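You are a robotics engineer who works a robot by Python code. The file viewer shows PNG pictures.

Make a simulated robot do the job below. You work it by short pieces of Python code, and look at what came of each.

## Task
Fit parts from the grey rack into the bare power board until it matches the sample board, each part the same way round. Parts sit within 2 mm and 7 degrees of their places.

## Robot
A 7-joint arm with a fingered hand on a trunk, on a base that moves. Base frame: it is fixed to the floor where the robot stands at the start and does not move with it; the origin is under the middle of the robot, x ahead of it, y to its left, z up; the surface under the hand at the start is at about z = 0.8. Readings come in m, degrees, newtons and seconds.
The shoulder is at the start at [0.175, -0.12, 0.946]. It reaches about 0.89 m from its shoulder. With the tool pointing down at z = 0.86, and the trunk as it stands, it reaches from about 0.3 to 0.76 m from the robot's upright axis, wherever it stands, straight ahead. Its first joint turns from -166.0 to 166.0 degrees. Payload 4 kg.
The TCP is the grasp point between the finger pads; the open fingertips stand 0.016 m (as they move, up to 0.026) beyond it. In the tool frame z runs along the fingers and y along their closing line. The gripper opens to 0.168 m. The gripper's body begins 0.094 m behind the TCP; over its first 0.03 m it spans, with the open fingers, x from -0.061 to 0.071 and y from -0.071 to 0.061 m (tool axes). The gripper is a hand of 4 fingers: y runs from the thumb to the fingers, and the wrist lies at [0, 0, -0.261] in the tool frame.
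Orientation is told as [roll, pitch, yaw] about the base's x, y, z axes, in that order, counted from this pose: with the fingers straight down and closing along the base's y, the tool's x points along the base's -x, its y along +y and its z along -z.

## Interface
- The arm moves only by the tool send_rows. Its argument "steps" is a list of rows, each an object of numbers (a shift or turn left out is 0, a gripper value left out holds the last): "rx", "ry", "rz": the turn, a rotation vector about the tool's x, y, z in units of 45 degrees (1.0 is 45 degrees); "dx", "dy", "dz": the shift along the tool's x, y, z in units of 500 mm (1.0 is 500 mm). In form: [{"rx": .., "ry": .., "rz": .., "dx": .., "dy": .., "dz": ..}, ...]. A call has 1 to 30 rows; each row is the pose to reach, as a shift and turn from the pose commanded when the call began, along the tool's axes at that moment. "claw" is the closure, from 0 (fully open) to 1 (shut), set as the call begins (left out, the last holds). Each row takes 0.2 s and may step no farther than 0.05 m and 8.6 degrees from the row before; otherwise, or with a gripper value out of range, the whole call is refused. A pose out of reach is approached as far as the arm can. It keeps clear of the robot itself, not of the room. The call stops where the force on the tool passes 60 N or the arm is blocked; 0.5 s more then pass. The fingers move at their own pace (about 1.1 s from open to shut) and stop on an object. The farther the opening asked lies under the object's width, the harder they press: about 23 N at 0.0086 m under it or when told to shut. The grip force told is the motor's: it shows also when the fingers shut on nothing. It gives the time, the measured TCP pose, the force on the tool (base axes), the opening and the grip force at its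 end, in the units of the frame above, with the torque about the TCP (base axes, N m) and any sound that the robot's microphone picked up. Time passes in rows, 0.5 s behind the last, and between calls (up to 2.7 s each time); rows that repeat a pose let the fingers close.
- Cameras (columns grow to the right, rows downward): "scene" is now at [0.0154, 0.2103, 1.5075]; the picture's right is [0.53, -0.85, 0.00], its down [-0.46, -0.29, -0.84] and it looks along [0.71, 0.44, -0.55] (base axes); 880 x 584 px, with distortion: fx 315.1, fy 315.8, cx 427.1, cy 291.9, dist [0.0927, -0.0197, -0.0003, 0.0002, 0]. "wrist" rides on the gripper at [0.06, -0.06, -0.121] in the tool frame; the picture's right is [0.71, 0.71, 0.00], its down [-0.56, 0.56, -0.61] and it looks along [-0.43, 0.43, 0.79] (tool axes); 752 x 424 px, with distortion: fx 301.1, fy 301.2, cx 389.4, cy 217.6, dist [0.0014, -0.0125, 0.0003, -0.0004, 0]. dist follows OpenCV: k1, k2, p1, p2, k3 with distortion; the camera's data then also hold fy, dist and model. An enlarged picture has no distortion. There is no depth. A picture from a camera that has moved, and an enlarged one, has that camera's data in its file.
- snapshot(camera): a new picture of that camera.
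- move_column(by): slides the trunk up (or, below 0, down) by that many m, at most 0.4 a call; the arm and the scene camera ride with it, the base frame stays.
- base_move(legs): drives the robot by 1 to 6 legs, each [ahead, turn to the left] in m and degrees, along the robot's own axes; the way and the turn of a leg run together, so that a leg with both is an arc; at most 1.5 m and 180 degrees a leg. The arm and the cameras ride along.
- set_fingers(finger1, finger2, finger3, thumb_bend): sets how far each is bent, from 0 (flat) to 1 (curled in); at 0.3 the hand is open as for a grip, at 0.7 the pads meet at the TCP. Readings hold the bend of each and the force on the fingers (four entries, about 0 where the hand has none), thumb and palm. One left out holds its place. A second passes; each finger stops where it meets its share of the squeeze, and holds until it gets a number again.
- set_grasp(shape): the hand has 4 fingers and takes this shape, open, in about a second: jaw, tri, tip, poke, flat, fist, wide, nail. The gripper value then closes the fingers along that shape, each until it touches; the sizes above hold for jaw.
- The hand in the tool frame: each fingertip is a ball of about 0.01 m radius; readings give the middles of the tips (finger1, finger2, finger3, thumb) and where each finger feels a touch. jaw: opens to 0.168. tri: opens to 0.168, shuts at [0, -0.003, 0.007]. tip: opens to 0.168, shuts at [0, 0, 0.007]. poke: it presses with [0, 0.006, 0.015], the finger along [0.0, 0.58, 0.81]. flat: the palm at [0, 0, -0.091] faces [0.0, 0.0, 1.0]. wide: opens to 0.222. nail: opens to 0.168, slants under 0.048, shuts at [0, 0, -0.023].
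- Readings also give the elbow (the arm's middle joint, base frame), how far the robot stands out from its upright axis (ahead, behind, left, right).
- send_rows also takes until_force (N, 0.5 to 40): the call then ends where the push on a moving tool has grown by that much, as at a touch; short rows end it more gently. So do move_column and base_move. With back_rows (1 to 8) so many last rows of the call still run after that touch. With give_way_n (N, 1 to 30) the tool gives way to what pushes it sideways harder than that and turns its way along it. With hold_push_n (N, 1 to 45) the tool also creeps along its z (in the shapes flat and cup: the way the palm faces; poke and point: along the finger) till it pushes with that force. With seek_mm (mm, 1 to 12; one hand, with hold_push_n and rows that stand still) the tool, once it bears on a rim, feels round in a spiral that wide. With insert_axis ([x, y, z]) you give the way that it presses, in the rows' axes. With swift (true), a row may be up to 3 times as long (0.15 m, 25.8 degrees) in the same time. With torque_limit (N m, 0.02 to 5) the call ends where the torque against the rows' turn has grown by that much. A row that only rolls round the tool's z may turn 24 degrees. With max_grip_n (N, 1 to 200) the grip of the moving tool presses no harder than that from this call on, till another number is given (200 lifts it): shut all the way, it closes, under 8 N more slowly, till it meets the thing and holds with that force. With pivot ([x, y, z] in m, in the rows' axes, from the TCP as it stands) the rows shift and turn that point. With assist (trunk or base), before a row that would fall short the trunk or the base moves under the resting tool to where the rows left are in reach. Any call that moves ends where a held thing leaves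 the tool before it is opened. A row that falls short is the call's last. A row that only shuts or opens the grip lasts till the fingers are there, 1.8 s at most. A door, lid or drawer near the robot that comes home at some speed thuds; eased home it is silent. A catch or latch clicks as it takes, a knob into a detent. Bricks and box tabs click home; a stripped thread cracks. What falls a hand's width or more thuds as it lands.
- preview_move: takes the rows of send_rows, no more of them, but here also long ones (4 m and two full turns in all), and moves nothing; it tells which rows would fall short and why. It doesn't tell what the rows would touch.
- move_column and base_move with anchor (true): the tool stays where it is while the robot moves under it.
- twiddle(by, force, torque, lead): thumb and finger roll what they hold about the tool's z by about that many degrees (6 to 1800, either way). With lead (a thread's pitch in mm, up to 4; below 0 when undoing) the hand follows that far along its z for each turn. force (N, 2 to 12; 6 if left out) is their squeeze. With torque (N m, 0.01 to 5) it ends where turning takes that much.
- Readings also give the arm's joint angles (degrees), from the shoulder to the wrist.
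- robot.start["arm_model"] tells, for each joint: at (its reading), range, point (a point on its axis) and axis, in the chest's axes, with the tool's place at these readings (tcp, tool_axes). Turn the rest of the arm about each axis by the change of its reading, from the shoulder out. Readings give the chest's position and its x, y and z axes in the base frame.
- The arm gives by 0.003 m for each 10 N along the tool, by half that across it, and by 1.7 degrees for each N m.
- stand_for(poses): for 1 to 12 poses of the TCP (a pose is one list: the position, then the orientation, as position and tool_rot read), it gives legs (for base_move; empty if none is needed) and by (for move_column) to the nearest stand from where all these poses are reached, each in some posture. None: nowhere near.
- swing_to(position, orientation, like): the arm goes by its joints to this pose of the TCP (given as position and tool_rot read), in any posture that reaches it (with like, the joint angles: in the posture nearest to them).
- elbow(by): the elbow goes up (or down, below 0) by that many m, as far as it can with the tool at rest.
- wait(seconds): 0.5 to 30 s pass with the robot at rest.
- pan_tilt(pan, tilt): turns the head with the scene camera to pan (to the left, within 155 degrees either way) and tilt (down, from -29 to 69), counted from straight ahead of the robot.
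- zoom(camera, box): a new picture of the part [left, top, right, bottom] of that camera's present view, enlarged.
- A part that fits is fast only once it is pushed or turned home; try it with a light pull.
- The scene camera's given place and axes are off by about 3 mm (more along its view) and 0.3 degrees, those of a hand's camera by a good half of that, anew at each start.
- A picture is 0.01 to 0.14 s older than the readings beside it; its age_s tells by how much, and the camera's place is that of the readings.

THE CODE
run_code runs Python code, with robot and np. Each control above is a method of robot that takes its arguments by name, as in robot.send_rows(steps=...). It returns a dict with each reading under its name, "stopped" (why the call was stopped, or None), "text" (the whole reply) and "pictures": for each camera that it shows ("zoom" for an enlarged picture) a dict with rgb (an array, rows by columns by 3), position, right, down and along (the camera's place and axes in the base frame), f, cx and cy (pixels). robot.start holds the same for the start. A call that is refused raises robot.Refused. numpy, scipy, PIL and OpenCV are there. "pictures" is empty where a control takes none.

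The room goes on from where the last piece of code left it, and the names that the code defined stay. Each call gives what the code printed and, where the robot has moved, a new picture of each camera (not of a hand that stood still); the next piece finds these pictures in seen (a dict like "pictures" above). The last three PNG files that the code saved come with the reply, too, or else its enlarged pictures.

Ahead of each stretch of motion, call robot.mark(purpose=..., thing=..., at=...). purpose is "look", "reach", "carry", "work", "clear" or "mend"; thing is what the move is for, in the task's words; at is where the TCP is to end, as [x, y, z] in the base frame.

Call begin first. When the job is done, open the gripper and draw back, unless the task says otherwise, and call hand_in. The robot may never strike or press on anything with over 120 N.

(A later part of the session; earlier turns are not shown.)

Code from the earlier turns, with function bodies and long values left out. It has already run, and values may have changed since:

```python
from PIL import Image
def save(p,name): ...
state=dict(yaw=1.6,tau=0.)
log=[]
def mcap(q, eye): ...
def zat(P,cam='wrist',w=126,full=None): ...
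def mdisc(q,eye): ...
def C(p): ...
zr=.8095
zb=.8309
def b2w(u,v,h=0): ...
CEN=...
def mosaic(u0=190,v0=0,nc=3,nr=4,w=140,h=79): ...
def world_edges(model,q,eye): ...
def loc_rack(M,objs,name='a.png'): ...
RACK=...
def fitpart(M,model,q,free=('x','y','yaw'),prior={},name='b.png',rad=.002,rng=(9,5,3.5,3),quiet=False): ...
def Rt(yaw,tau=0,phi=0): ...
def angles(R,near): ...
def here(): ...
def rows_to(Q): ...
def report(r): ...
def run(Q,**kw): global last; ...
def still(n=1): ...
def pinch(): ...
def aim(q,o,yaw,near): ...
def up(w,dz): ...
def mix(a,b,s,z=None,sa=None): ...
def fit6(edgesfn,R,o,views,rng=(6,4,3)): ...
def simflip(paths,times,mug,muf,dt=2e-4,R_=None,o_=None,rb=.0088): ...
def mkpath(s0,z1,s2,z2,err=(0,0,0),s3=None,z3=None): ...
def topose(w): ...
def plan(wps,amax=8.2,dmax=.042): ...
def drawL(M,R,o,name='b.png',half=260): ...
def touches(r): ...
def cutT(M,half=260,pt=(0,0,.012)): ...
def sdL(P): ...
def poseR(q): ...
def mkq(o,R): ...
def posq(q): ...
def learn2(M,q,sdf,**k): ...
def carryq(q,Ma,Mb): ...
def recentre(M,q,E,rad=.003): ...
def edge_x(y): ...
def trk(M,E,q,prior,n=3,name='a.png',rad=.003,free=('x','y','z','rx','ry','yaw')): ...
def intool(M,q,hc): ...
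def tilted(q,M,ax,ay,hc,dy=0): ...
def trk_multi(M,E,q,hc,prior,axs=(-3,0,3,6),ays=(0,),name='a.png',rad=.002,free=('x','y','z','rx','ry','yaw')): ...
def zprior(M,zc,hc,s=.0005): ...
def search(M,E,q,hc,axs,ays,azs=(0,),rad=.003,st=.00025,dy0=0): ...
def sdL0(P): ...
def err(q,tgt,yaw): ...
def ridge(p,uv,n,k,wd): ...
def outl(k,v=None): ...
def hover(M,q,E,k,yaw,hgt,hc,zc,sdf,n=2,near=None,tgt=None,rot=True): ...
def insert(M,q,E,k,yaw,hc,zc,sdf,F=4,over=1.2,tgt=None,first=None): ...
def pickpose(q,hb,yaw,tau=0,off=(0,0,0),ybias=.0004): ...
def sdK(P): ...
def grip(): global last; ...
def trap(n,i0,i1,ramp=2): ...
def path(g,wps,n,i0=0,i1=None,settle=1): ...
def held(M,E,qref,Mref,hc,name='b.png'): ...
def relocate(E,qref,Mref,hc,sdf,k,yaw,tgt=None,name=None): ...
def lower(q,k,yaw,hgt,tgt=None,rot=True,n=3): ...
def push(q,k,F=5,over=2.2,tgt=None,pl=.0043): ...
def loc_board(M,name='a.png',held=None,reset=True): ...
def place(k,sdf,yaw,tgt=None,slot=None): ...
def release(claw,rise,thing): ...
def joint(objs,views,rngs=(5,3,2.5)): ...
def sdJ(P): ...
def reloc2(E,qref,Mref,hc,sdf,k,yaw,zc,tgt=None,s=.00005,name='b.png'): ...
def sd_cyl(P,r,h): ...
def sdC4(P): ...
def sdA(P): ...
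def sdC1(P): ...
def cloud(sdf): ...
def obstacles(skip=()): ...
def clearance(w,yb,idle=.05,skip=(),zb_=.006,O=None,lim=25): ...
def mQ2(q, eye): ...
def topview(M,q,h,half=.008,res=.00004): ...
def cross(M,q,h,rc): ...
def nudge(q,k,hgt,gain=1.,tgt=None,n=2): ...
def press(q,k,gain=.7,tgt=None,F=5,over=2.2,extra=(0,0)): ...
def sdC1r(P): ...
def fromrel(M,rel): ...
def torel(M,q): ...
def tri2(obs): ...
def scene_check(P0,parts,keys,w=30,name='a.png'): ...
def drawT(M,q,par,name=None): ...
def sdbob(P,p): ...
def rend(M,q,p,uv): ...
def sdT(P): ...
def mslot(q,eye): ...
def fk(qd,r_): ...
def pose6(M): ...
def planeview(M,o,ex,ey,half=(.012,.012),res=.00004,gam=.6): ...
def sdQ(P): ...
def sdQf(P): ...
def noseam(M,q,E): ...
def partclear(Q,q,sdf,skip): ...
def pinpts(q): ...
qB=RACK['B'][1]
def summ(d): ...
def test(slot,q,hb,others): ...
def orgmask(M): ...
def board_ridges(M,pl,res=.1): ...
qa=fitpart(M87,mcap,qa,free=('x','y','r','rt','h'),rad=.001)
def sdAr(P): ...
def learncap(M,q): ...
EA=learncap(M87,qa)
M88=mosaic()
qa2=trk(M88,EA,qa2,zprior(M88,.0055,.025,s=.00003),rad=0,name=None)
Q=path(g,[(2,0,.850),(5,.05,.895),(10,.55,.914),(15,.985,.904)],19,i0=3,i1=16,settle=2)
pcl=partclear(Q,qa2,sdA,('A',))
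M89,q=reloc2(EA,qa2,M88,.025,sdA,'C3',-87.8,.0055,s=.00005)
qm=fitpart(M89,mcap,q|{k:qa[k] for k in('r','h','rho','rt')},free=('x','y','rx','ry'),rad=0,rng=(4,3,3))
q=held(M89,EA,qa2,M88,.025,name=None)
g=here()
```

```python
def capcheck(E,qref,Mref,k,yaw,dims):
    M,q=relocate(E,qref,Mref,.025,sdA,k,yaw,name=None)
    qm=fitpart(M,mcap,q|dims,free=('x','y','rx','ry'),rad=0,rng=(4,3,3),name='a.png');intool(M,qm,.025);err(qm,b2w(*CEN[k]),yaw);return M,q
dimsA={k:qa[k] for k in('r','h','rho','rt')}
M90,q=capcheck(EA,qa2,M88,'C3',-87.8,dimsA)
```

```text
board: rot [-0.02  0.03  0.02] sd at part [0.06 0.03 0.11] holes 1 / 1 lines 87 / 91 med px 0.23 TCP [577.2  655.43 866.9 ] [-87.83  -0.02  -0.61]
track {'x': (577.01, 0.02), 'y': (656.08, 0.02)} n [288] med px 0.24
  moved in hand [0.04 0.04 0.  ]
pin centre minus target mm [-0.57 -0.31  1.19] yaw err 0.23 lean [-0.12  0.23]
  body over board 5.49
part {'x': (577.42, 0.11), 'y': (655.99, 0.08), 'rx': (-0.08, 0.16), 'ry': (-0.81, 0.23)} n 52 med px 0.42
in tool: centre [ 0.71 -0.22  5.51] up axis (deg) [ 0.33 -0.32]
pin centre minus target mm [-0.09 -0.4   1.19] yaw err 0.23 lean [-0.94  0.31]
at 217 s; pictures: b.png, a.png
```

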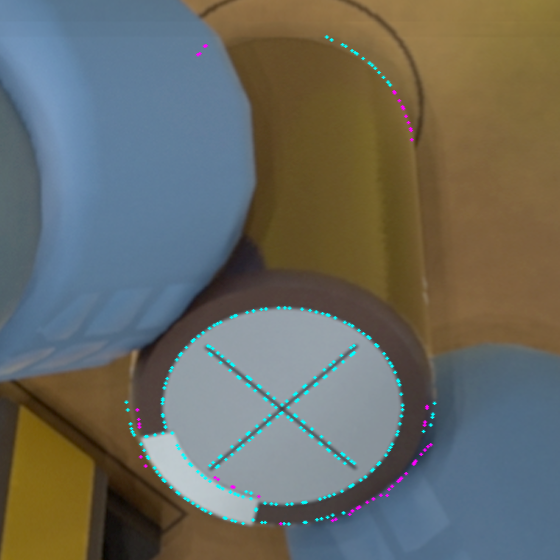

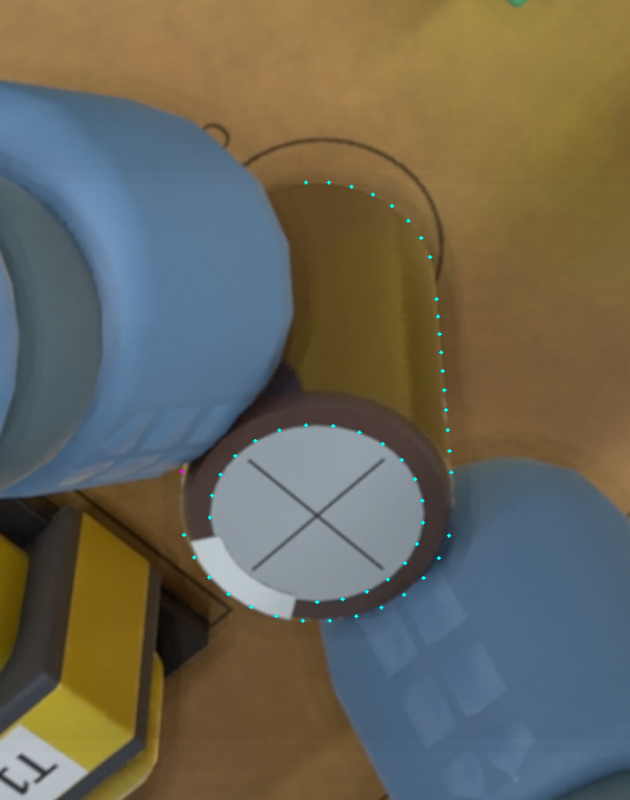

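```python
g0=here();g0[:3]+=[.00035,.00028,-.0007];g=up(g0,-.0070)
r=run(np.vstack([[g0],[mix(g0,g,s) for s in np.linspace(0,1,7)[1:]]]),until_force=4)
```

```text
aim [577.5 655.7 859.2] [-87.7  -0.   -0.6]
t 219.2 stop: stopped in row 7: the force on the tool changed by as much as was asked; the commanded pose now lies on the row's line, as far along as the tool got pos [0.5752, 0.6561, 0.8622] [0.4, -0.1, -87.9] F [0.5, -0.8, -0.2] T [0.0, 0.02, 0.03] gap 0.1109 grip 10.3
  bend [0.06, 0.69, 0.06, 0.67] tips [0.0, 0.0132, 0.0053] [0.0003, -0.0136, 0.0046] ff [0.1, 10.8, 0.0, 0.0, 10.9, 0.0] ['touch: [-, [0.001, 0.0086, 0.0056], -, [0.0011, -0.0091, 0.0052]]', "stopped in row 7: the force on the tool changed by as much as was asked; the commanded pose now lies on the row's line, as far along as the tool got"]
at 219 s; pictures: scene, wrist
```

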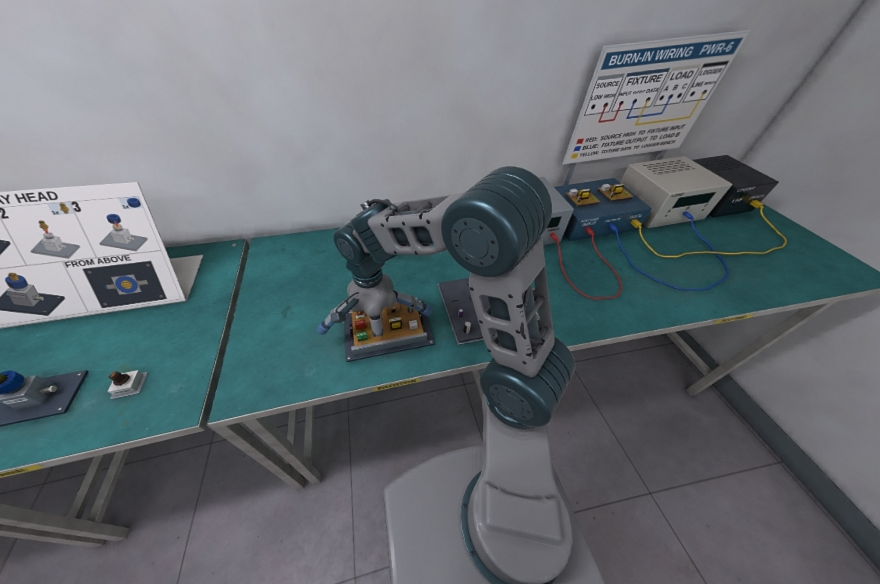

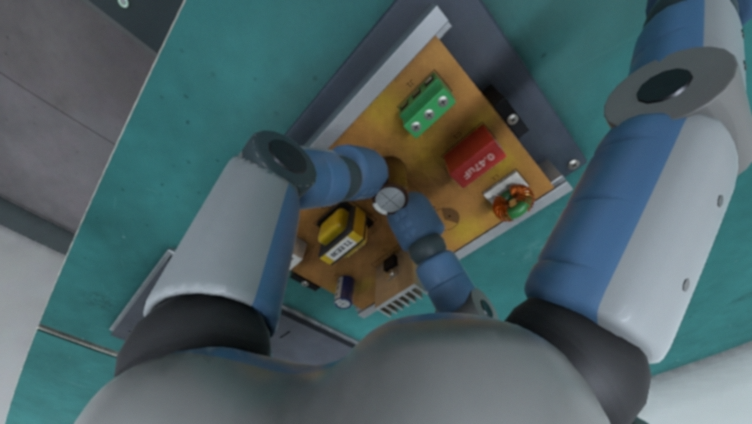

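```python
M91,q=capcheck(EA,qa2,M88,'C3',-87.8,dimsA)
```

```text
board: rot [-0.03  0.02 -0.05] sd at part [0.06 0.03 0.1 ] holes 1 / 1 lines 80 / 83 med px 0.24 TCP [576.89 656.27 861.53] [-87.8    0.04  -0.57]
track {'x': (576.66, 0.02), 'y': (657.51, 0.02)} n [264] med px 0.5
  moved in hand [0.03 0.6  0.  ]
pin centre minus target mm [-0.91  1.12 -4.18] yaw err 0.26 lean [-0.09  0.17]
  body over board 0.12
part {'x': (577.26, 0.12), 'y': (657.02, 0.08), 'rx': (-1.02, 0.16), 'ry': (-1.12, 0.25)} n 43 med px 0.47
in tool: centre [ 1.27 -0.15  5.52] up axis (deg) [ 1.29 -0.58]
pin centre minus target mm [-0.23  0.55 -4.18] yaw err 0.25 lean [-1.2  1.2]
at 219 s; pictures: b.png, a.png
```

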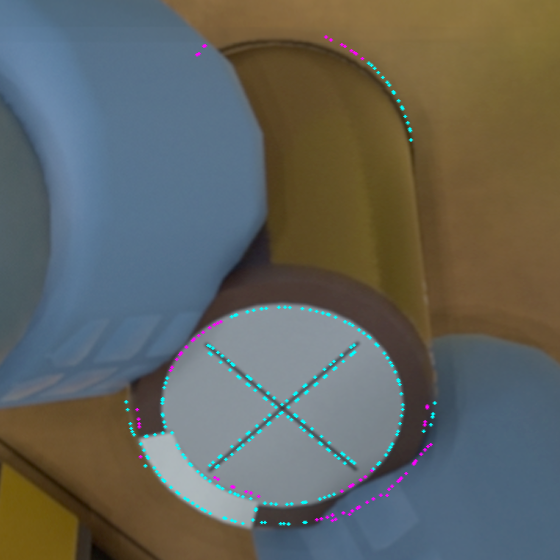

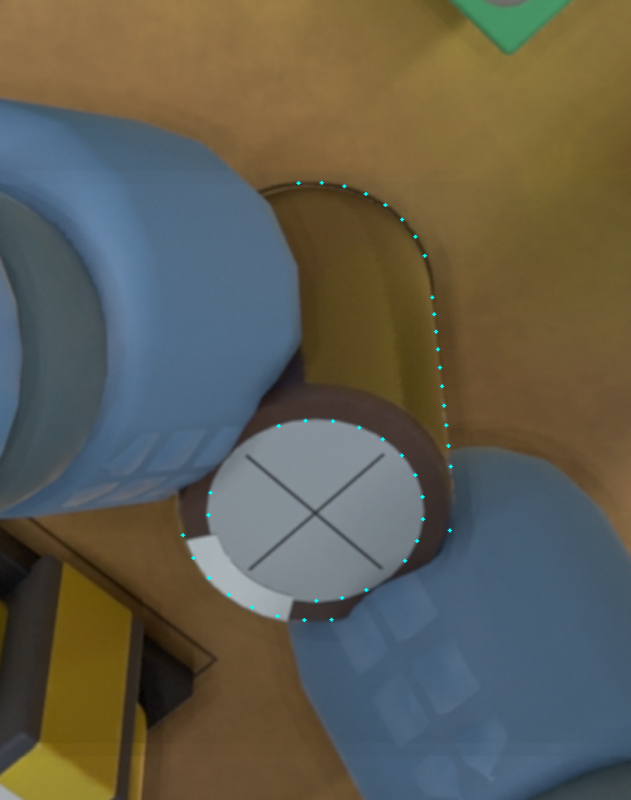

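```python
q0=carryq(qa2,M88,M91)
qq=trk(M91,EA,q0,lambda q:0*q['x'],rad=.002,n=4,name='b.png');intool(M91,qq,.025);err(qq,b2w(*CEN['C3']),-87.8);print('body',(qq['z']-zb)*1e3)
qm=fitpart(M91,mcap,qq|dimsA,free=('x','y','z','rx','ry'),rad=0,rng=(4,3,3),name=None);intool(M91,qm,.025);err(qm,b2w(*CEN['C3']),-87.8);print('body',(qm['z']-zb)*1e3)
save(np.hstack([cutT(M90,260),cutT(M91,260)]),'a.png')
save(zat(b2w(*CEN['C3'],8),cam='scene',w=40),'c.png')
```

```text
track {'x': (577.13, 0.21), 'y': (657.44, 0.11), 'z': (831.97, 0.26), 'rx': (-1.0, 0.12), 'ry': (-1.8, 0.26), 'yaw': (0.2, 0.28)} n [280] med px 0.24
in tool: centre [ 1.69 -0.56  4.57] up axis (deg) [ 1.29 -1.27]
pin centre minus target mm [-0.31  0.97 -3.23] yaw err 0.45 lean [-1.89  1.17]
body 1.0697919464596195
part {'x': (576.73, 0.21), 'y': (657.41, 0.13), 'z': (832.07, 0.33), 'rx': (-1.12, 0.17), 'ry': (-1.18, 0.23)} n 45 med px 0.24
in tool: centre [ 1.72 -0.69  4.46] up axis (deg) [ 1.38 -0.65]
pin centre minus target mm [-0.76  0.93 -3.13] yaw err 0.45 lean [-1.27  1.29]
body 1.1722546322338045
at 219 s; pictures: b.png, a.png, c.png
```

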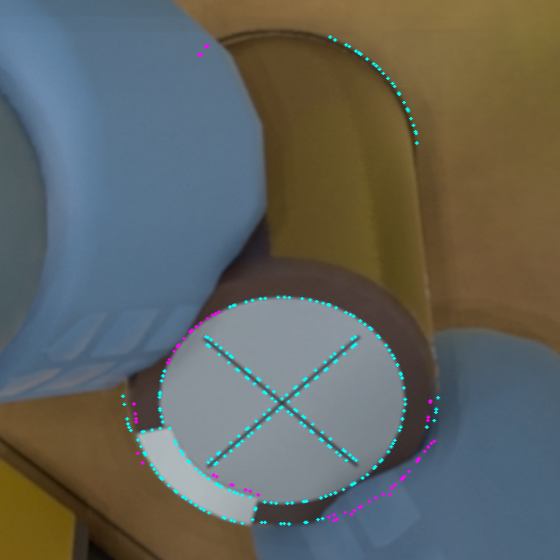

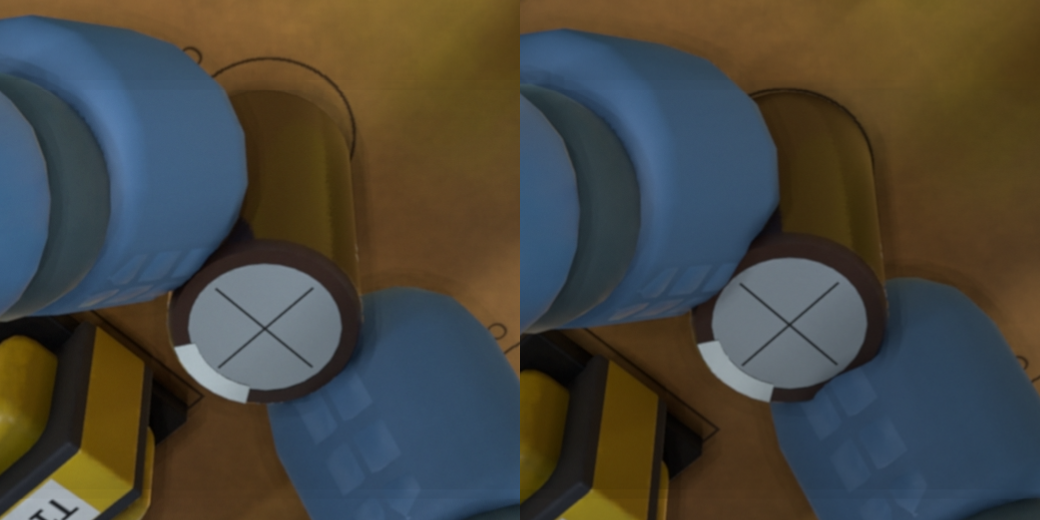

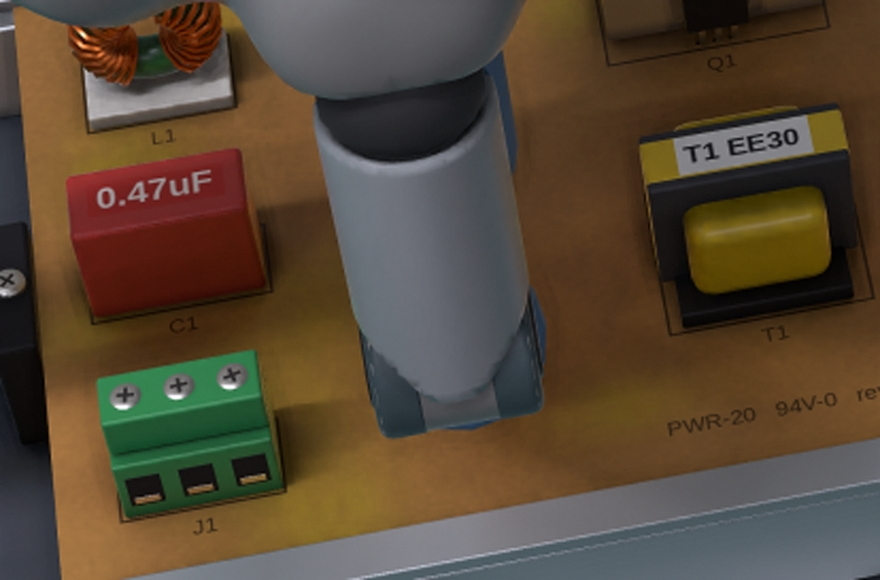

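```python
g0=here();g=g0.copy();g[:3]+=[.0002,-.0005,-.0022]
r=run(np.array([mix(g0,g,s) for s in (.4,.7,1,1)]),until_force=3)
```

```text
aim [577.1 655.8 859.3] [-87.7  -0.   -0.6]
t 220.8 stop: stopped in row 4: the force on the tool changed by as much as was asked; the commanded pose now lies on the row's line, as far along as the tool got pos [0.5753, 0.6567, 0.8604] [0.5, 0.1, -87.8] F [0.7, -0.1, -0.3] T [0.0, 0.01, 0.03] gap 0.1109 grip 11.5
  bend [0.06, 0.69, 0.06, 0.67] tips [0.0, 0.0132, 0.0053] [0.0003, -0.0136, 0.0046] ff [0.0, 11.4, 0.0, 0.1, 11.2, 0.0] ['touch: [-, [0.0011, 0.0096, 0.0048], -, [0.0016, -0.0085, 0.0041]]', "stopped in row 4: the force on the tool changed by as much as was asked; the commanded pose now lies on the row's line, as far along as the tool got"]
at 221 s; pictures: scene, wrist
```

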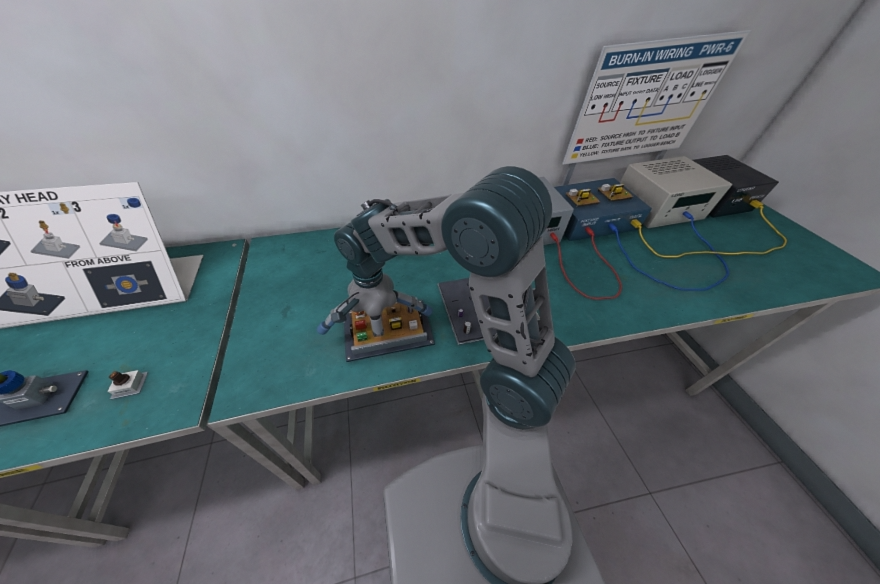

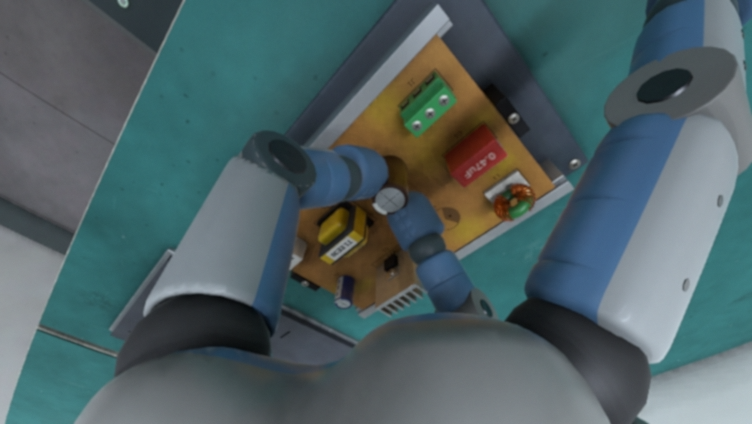

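```python
M92,q=reloc2(EA,qq,M91,.025,sdA,'C3',-87.8,.0045,s=.002)
qm=fitpart(M92,mcap,q|dimsA,free=('x','y','z','rx','ry'),rad=0,rng=(4,3,3),name='a.png');intool(M92,qm,.025);err(qm,b2w(*CEN['C3']),-87.8);print('body',(qm['z']-zb)*1e3)
```

```text
board: rot [-0.04  0.02 -0.05] sd at part [0.05 0.03 0.1 ] holes 1 / 1 lines 81 / 84 med px 0.24 TCP [577.05 655.66 861.23] [-87.78   0.1   -0.54]
track {'x': (577.16, 0.21), 'y': (657.37, 0.11), 'z': (831.6, 0.25), 'rx': (1.28, 0.12), 'ry': (0.4, 0.26), 'yaw': (0.06, 0.28)} n [280] med px 0.24
in tool: centre [ 1.66 -0.51  4.63] up axis (deg) [-0.01 -0.92]
pin centre minus target mm [-0.32  1.01 -3.6 ] yaw err 0.53 lean [-1.46 -0.17]
  body over board 0.7
part {'x': (576.75, 0.21), 'y': (657.21, 0.14), 'z': (831.61, 0.33), 'rx': (0.97, 0.17), 'ry': (1.11, 0.23)} n 45 med px 0.26
in tool: centre [ 1.64 -0.61  4.62] up axis (deg) [ 0.28 -0.2 ]
pin centre minus target mm [-0.77  0.83 -3.59] yaw err 0.54 lean [-0.75  0.14]
body 0.71344596639078
at 221 s; pictures: b.png, a.png
```

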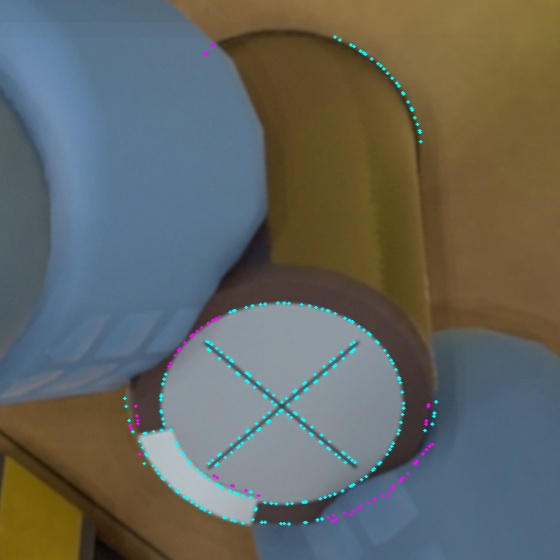

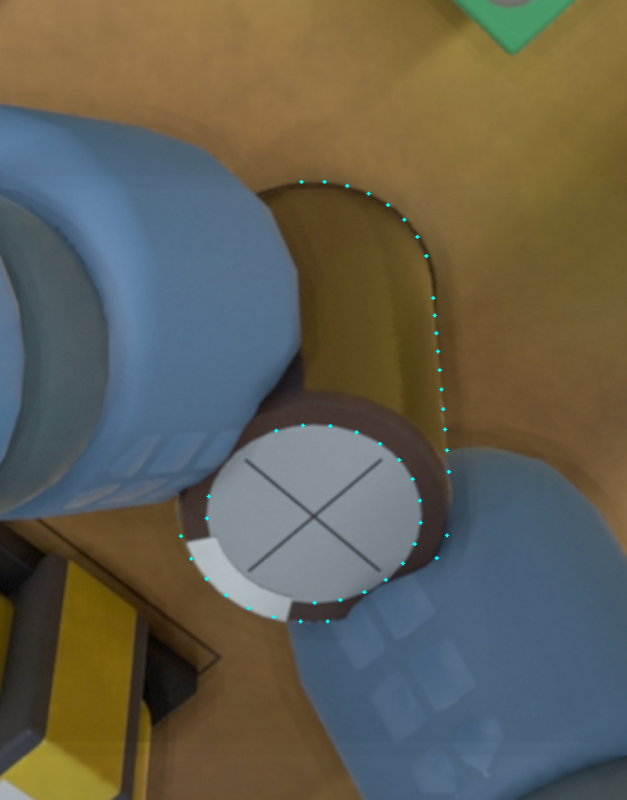

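```python
place('A',sdA,-87.8,slot='C3')
gB=pickpose(qB,.026,32.2,ybias=.0002)
print(clearance(here(),22,.05,zb_=.007,skip=('C3*',)))
r=release(0.855,.028,'brown capacitor C3')
robot.mark(purpose='reach',thing='brown capacitor for C2',at=[float(v) for v in gB[:3]])
g=up(gB,.022);g[0]+=.0028
Q=path(g,[(3,.10,.903),(9,.55,.902),(15,.98,.880)],18,i0=0,i1=17,settle=1)
print([summ(clearance(w,22,.05)) for w in Q])
r=run(Q)
```

```text
{'J1* pinch': 18.0, 'C1* pinch': 15.6, 'T1* pinch': 20.8, 'Q1* pinch': 19.0, 'board pinch': 9.2}
rows 4 max step mm 10.4 deg 0.0
aim [577.1 655.7 889.2] [-87.7  -0.   -0.6]
t 222.8 stop: None pos [0.5751, 0.6565, 0.8889] [0.6, 0.1, -87.8] F [-0.4, -0.3, 0.0] T [0.01, 0.02, 0.0] gap 0.0254 grip 0.0
  bend [0.05, 0.65, 0.05, 0.64] tips [-0.0003, 0.0205, 0.0068] [0.0002, -0.0207, 0.0069] ff [0.0, 0.0, 0.1, 0.1, 0.0, 0.0] []
rows 19 step mm 20.5 deg 8.0
[('C3* pinch', 17.5), ('C3* pinch', 22.7), 99, 99, 99, 99, 99, 99, 99, 99, 99, 99, 99, 99, ('B pinch', 24.0), ('B pinch', 20.0), ('B pinch', 13.8), ('B pinch', 10.9), ('B pinch', 10.9)]
aim [552.6 433.  864.3] [32.2  0.   0. ]
t 226.7 stop: None pos [0.55, 0.4323, 0.8636] [0.4, 0.0, 32.0] F [0.1, -0.6, 1.0] T [-0.05, 0.0, 0.03] gap 0.0254 grip 0.0
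  bend [0.05, 0.65, 0.05, 0.64] tips [-0.0003, 0.0205, 0.0068] [0.0002, -0.0207, 0.0069] ff [0.0, 0.1, 0.0, 0.1, 0.1, 0.0] []
at 227 s; pictures: scene, wrist
```

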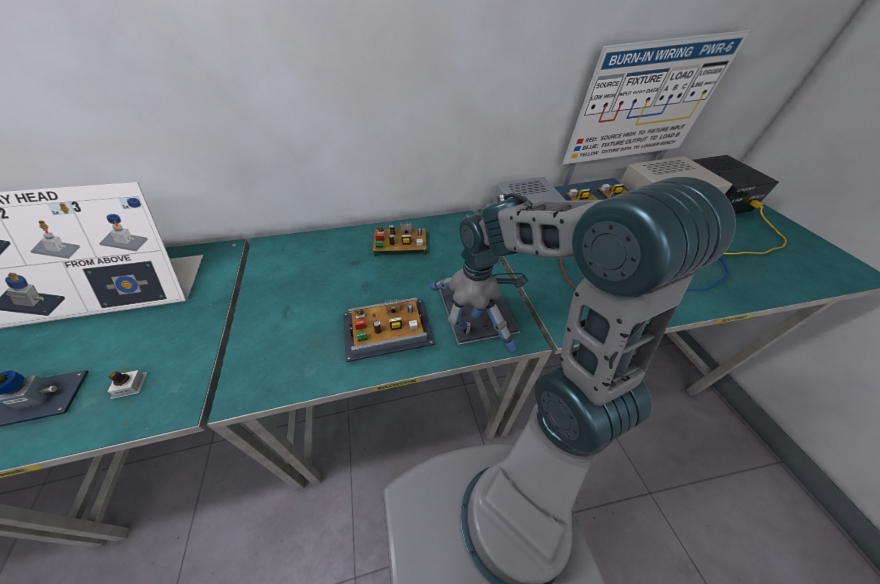

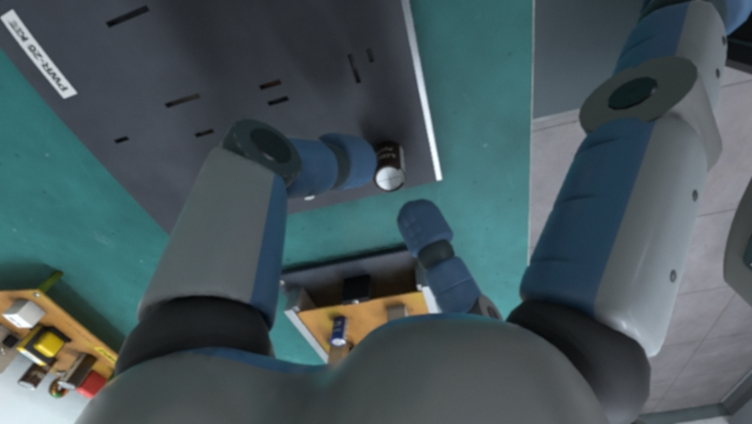

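```python
M93=mosaic();loc_rack(M93,[RACK[k] for k in RACK if k!='lab'])
qn=dict(dimsA,x=b2w(*CEN['C3'])[0],y=b2w(*CEN['C3'])[1],z=zb,yaw=-87.8);Pe,Te,we=world_edges(mcap,qn,C(seen['scene'])['position'])
z,pcs=scene_check(b2w(0,15,10),[Pe],['C2','T1','C1','Q1'],w=36,name='c.png')
Image.fromarray(M93['rgb']).resize((1100,int(1100*M93['rgb'].shape[0]/M93['rgb'].shape[1]))).save('b.png')
```

```text
located: shift [ 0.62 -0.15 -1.09] rot [-0.   -0.    0.02] sd [0.15 0.15 0.15] n 72 med px 0.27 TCP [549.87 432.   863.71]
scene shift px (np.float64(1.5), np.float64(3.5))
at 227 s; pictures: a.png, c.png, b.png
```

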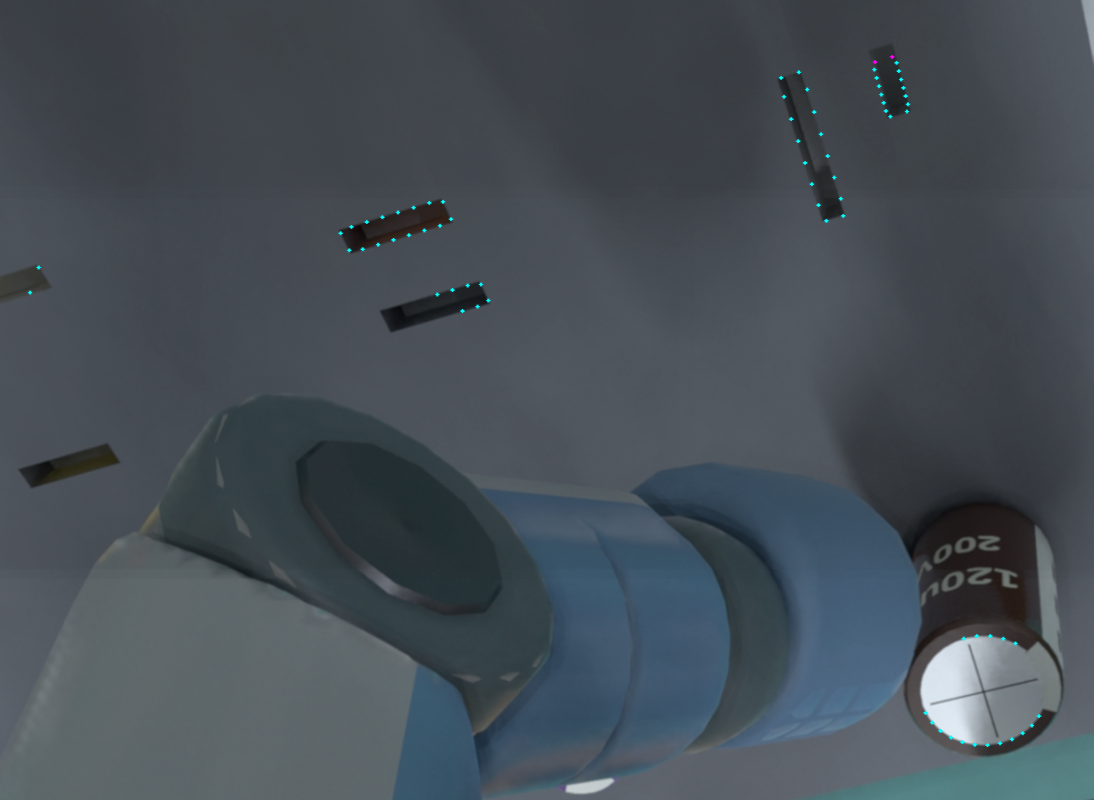

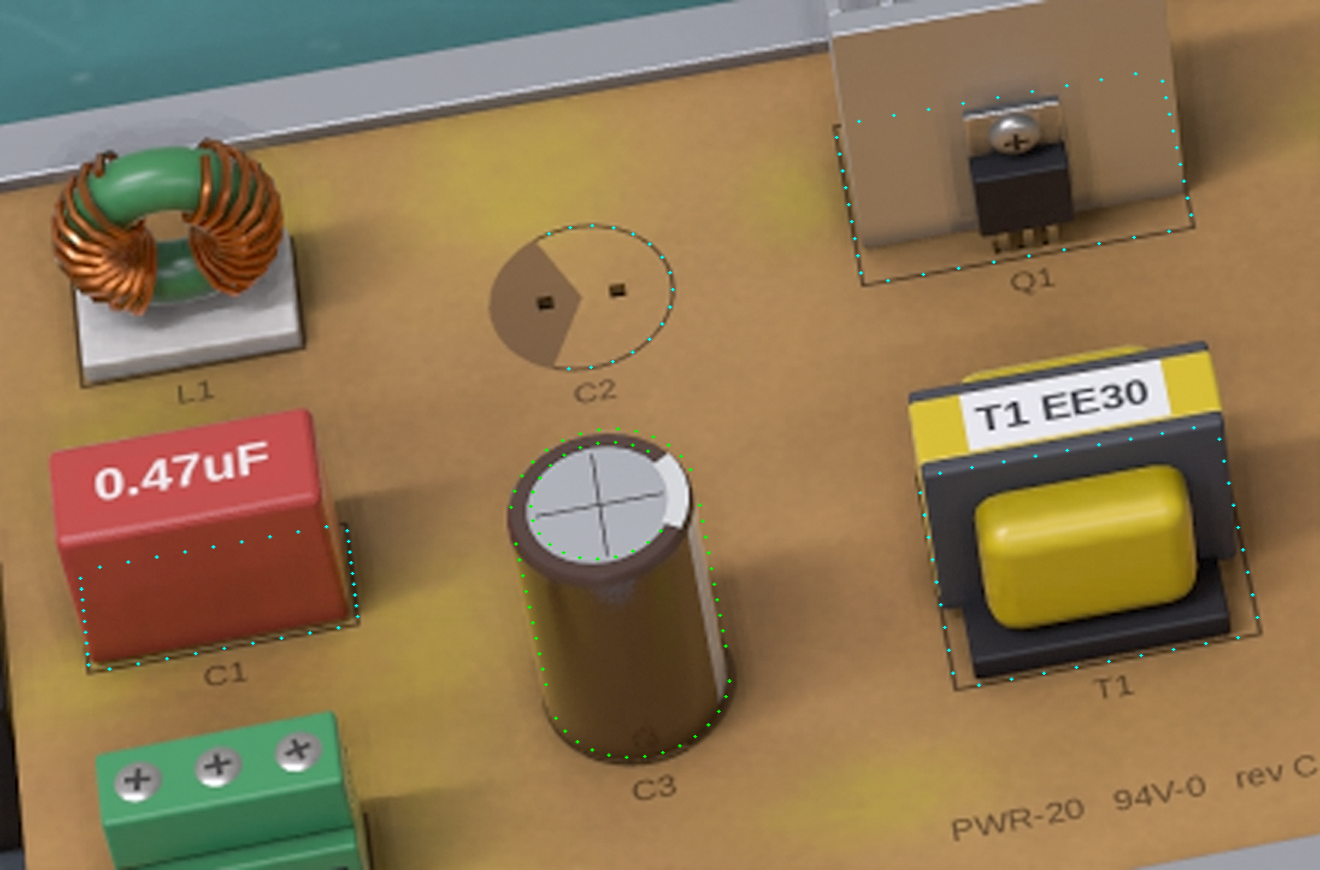

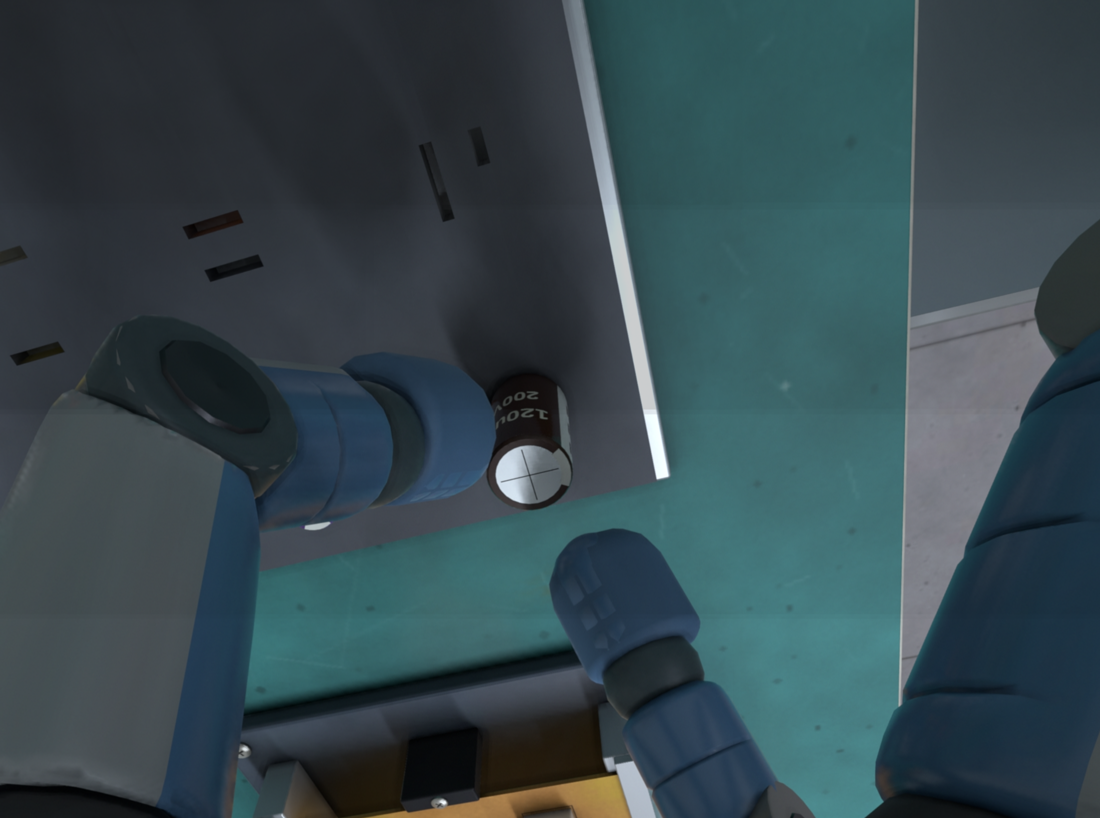

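```python
RACK.pop('sK2',None)
qb=fitpart(M93,mcap,dict(dimsA,x=qB['x'],y=qB['y'],z=zr,yaw=182.2),free=('x','y'),rad=.001,name=None)
gB=pickpose(qb,.026,32.2,ybias=.0002)
r=run(np.vstack([plan([(up(gB,.014),2),(gB,4)])]),until_force=2.5)
```

```text
part {'x': (549.76, 0.03), 'y': (433.13, 0.03)} n 53 med px 0.48
rows 6 max step mm 4.6 deg 0.0
aim [549.9 433.  842.3] [32.2  0.   0. ]
t 228.4 stop: None pos [0.5495, 0.4346, 0.8412] [0.4, -0.1, 32.1] F [-0.7, -0.5, -0.4] T [0.01, -0.03, 0.03] gap 0.0254 grip 0.0
  bend [0.05, 0.65, 0.05, 0.64] tips [-0.0003, 0.0205, 0.0068] [0.0002, -0.0207, 0.0069] ff [0.0, 0.1, 0.1, 0.0, 0.1, 0.0] []
at 228 s; pictures: scene, wrist
```

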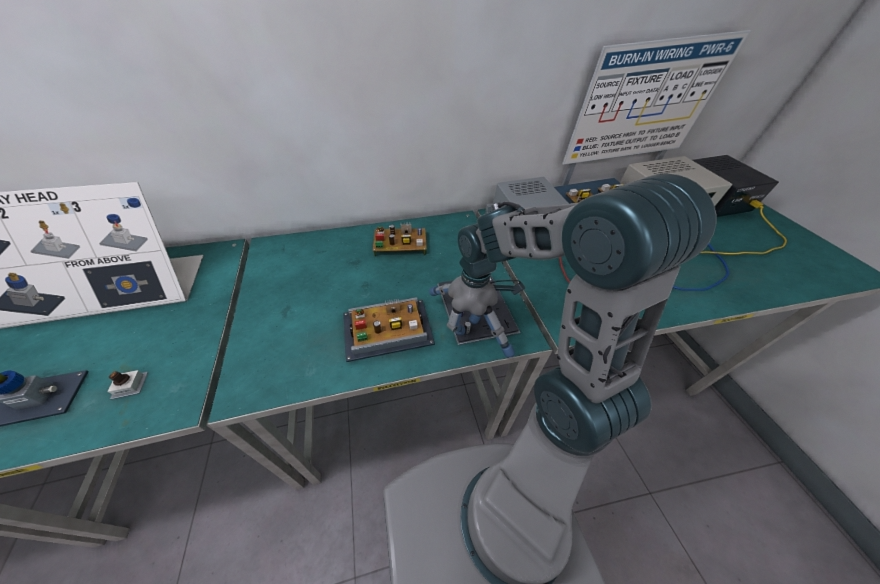

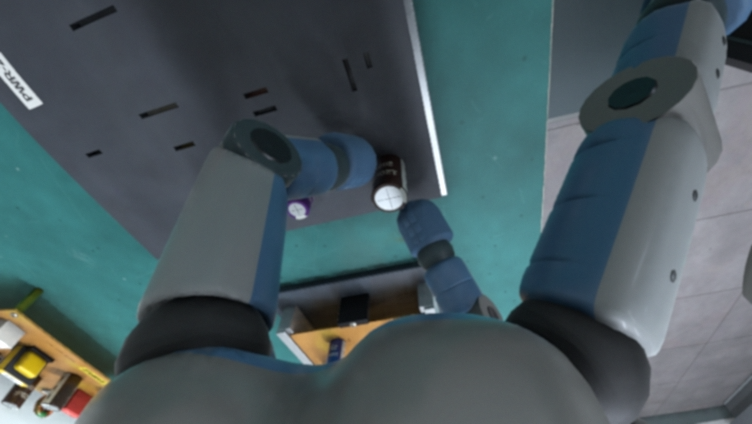

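```python
M94=mosaic();loc_rack(M94,[RACK[k] for k in RACK if k!='lab'],name=None)
qb=fitpart(M94,mcap,qb,free=('x','y','r','rt','h'),rad=.001)
intool(M94,qb,.026);a=cross(M94,qb,qb['h'],.005);save(cutT(M94,260),'c.png')
```

```text
located: shift [-0.54 -1.59 -1.37] rot [-0.45 -0.    0.06] sd [0.14 0.38 0.14] n 70 med px 0.24 TCP [550.14 433.37 842.64]
part {'x': (549.65, 0.04), 'y': (433.07, 0.11), 'r': (8.89, 0.04), 'rt': (6.99, 0.03), 'h': (31.34, 0.18)} n 58 med px 0.29
in tool: centre [ 0.62 -0.09  7.14] up axis (deg) [-0.36  0.69]
cross: turn -0.04 offset [0.01 0.04] score 4007
at 228 s; pictures: b.png, c.png
```

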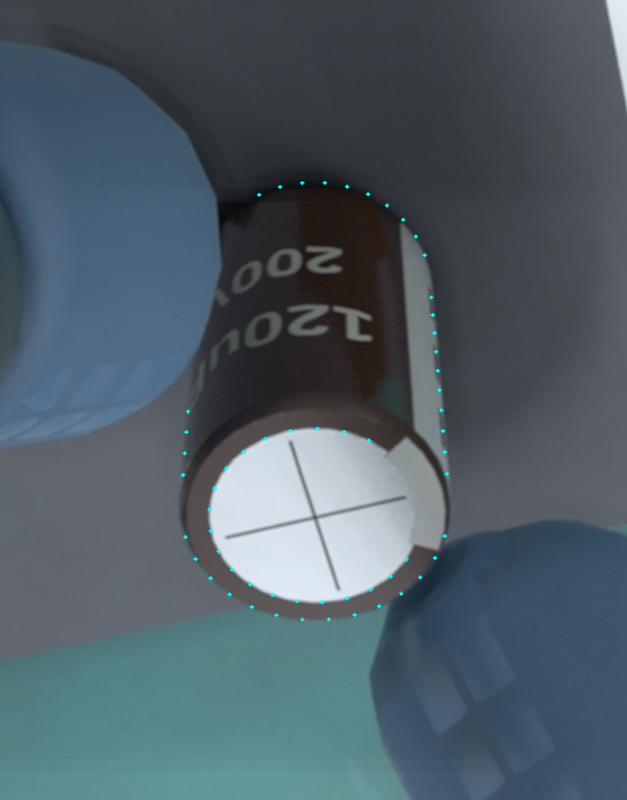

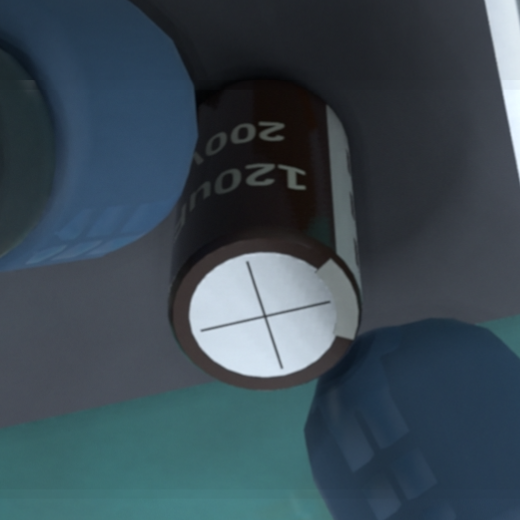

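```python
dimsB=dict(r=.009,h=.031,rho=.0008,rt=.007)
qb0=fitpart(M93,mcap,dict(dimsB,x=qB['x'],y=qB['y'],z=zr,yaw=182.2),free=('x','y'),rad=.001,name=None)
loc_rack(M94,[RACK[k] for k in RACK if k[0]=='s']+[(mcap,qb0)],name='a.png')
qb=fitpart(M94,mcap,qb0,free=('x','y','r','rt','h'),rad=0,name=None);intool(M94,qb,.026)
qb=fitpart(M94,mcap,qb0,free=('x','y'),rad=0,name=None);intool(M94,qb,.026)
print((posq(fitpart(M94,mdisc,RACK['P'][1],free=('x','y'),name=None))-posq(RACK['P'][1]))*1e3)
```

```text
part {'x': (549.76, 0.03), 'y': (433.18, 0.03)} n 53 med px 0.56
located: shift [-0.16 -0.47 -1.11] rot [-0.01  0.01  0.14] sd [0.15 0.15 0.14] n 76 med px 0.47 TCP [550.27 433.61 842.24]
part {'x': (549.68, 0.03), 'y': (432.87, 0.11), 'r': (8.83, 0.04), 'rt': (6.93, 0.03), 'h': (31.59, 0.18)} n 58 med px 0.26
in tool: centre [ 0.9  -0.37  6.73] up axis (deg) [-0.01  0.42]
part {'x': (549.73, 0.03), 'y': (433.2, 0.03)} n 57 med px 0.48
in tool: centre [ 0.68 -0.11  6.74] up axis (deg) [-0.01  0.42]
part {'x': (601.72, 0.04), 'y': (435.77, 0.05)} n 24 med px 0.24
[-0.1831 -0.2415  0.    ]
at 228 s; pictures: a.png
```

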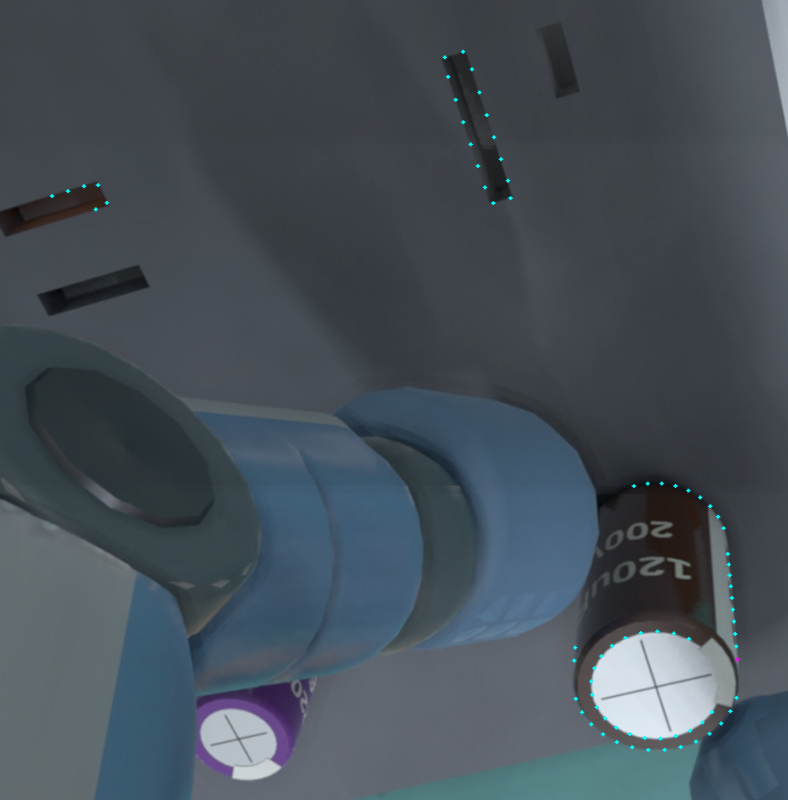

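```python
a=cross(M94,qb,.031,.005);qb['yaw']+=a
EB=noseam(M94,qb,learn2(M94,qb,sdAr,tol=.0004,thr=.25));print(len(EB[0]))
g=here();g[:3]+=Rt(*state['a'])@[.0007,-.0001,0]
r=run(np.array([g]),claw=1.0,max_grip_n=15)
if r['gripper_force']<11: r=run(still(1))
last=robot.set_fingers(finger1=0.0,finger3=0.0);log.append(last);report(last)
```

```text
cross: turn -0.1 offset [-0.04 -0.03] score 4016
684
aim [549.7 433.2 842.2] [32.2  0.   0. ]
t 229.9 stop: None pos [0.5505, 0.4321, 0.8417] [0.4, -0.1, 32.1] F [0.2, -0.4, 0.2] T [0.02, 0.01, -0.01] gap 0.0162 grip 15.1
  bend [0.15, 0.67, 0.16, 0.66] tips [0.0001, 0.0161, 0.0064] [0.0, -0.0151, 0.0067] ff [0.1, 13.2, 0.0, 0.0, 13.2, 0.1] ['touch: [-, [0.0005, 0.0088, 0.0061], -, [0.0, -0.0077, 0.0052]]']
t 230.9 stop: None pos [0.5505, 0.4321, 0.8418] [0.4, -0.1, 32.1] F [0.1, 0.2, 0.2] T [0.0, 0.06, -0.03] gap 0.1089 grip 12.8
  bend [0.07, 0.67, 0.04, 0.66] tips [0.0001, 0.0161, 0.0064] [0.0, -0.0151, 0.0067] ff [0.0, 12.6, 0.1, 0.0, 12.6, 0.0] ['mean force: [-0.37, -0.02, -0.28]', 'touch: [-, [0.0004, 0.0088, 0.0061], -, [0.0004, -0.0083, 0.006]]']
at 231 s; pictures: scene, wrist
```

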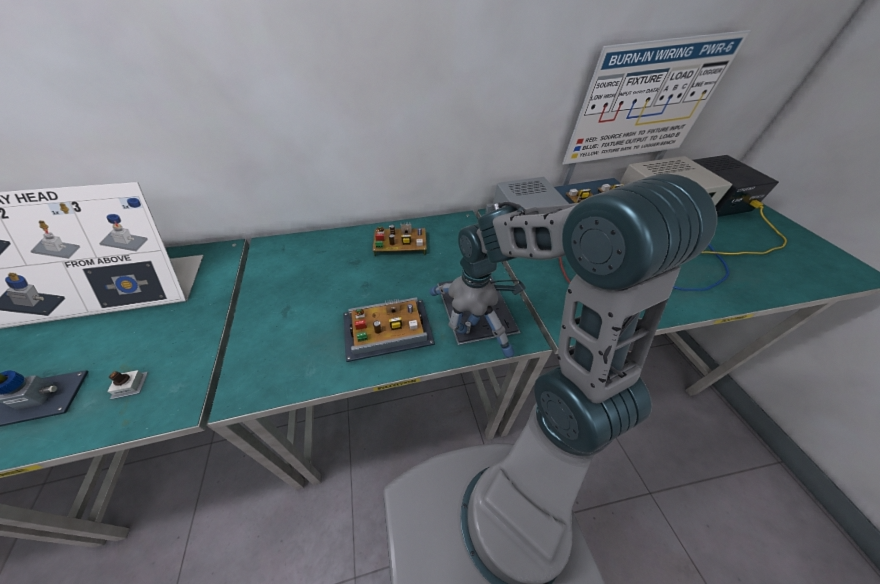

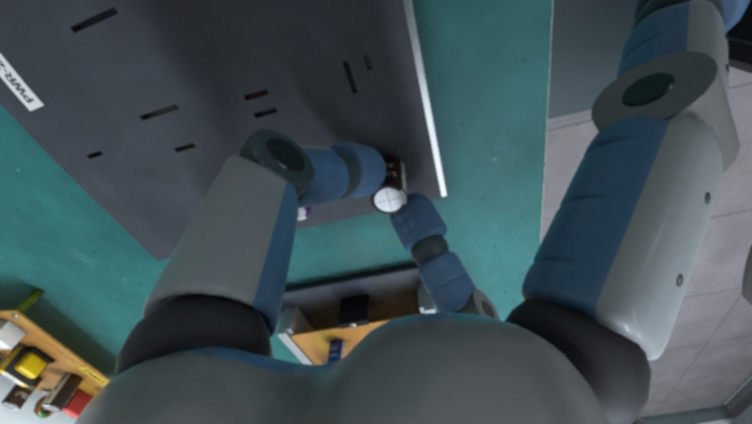

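```python
M95=mosaic();loc_rack(M95,[RACK[k] for k in RACK if k[0]=='s']+[RACK['P']],name=None)
q=trk(M95,EB,qb,zprior(M95,.0057,.026,s=.0004),rad=.001)
intool(M95,q,.026);cross(M95,q,.031,.005);qb2=q
qm=fitpart(M95,mcap,q,free=('x','y','z','rx','ry'),rad=0,rng=(4,3,3));intool(M95,qm,.026)
```

```text
located: shift [ 0.7  -0.47 -1.04] rot [-0.   -0.01  0.02] sd [0.15 0.2  0.3 ] n 33 med px 0.27 TCP [549.91 432.73 842.45]
track {'x': (549.62, 0.04), 'y': (432.62, 0.11), 'z': (810.77, 0.15), 'rx': (0.15, 0.14), 'ry': (-0.02, 0.09), 'yaw': (180.76, 0.21)} n [515] med px 0.24
in tool: centre [ 0.36 -0.02  5.68] up axis (deg) [-0.02  0.24]
cross: turn -0.06 offset [-0.04 -0.02] score 3682
part {'x': (549.76, 0.07), 'y': (433.34, 0.29), 'z': (809.76, 0.35), 'rx': (0.14, 0.26), 'ry': (0.1, 0.21)} n 48 med px 0.2
in tool: centre [-0.18  0.47  6.7 ] up axis (deg) [-0.12  0.18]
at 231 s; pictures: a.png, b.png
```

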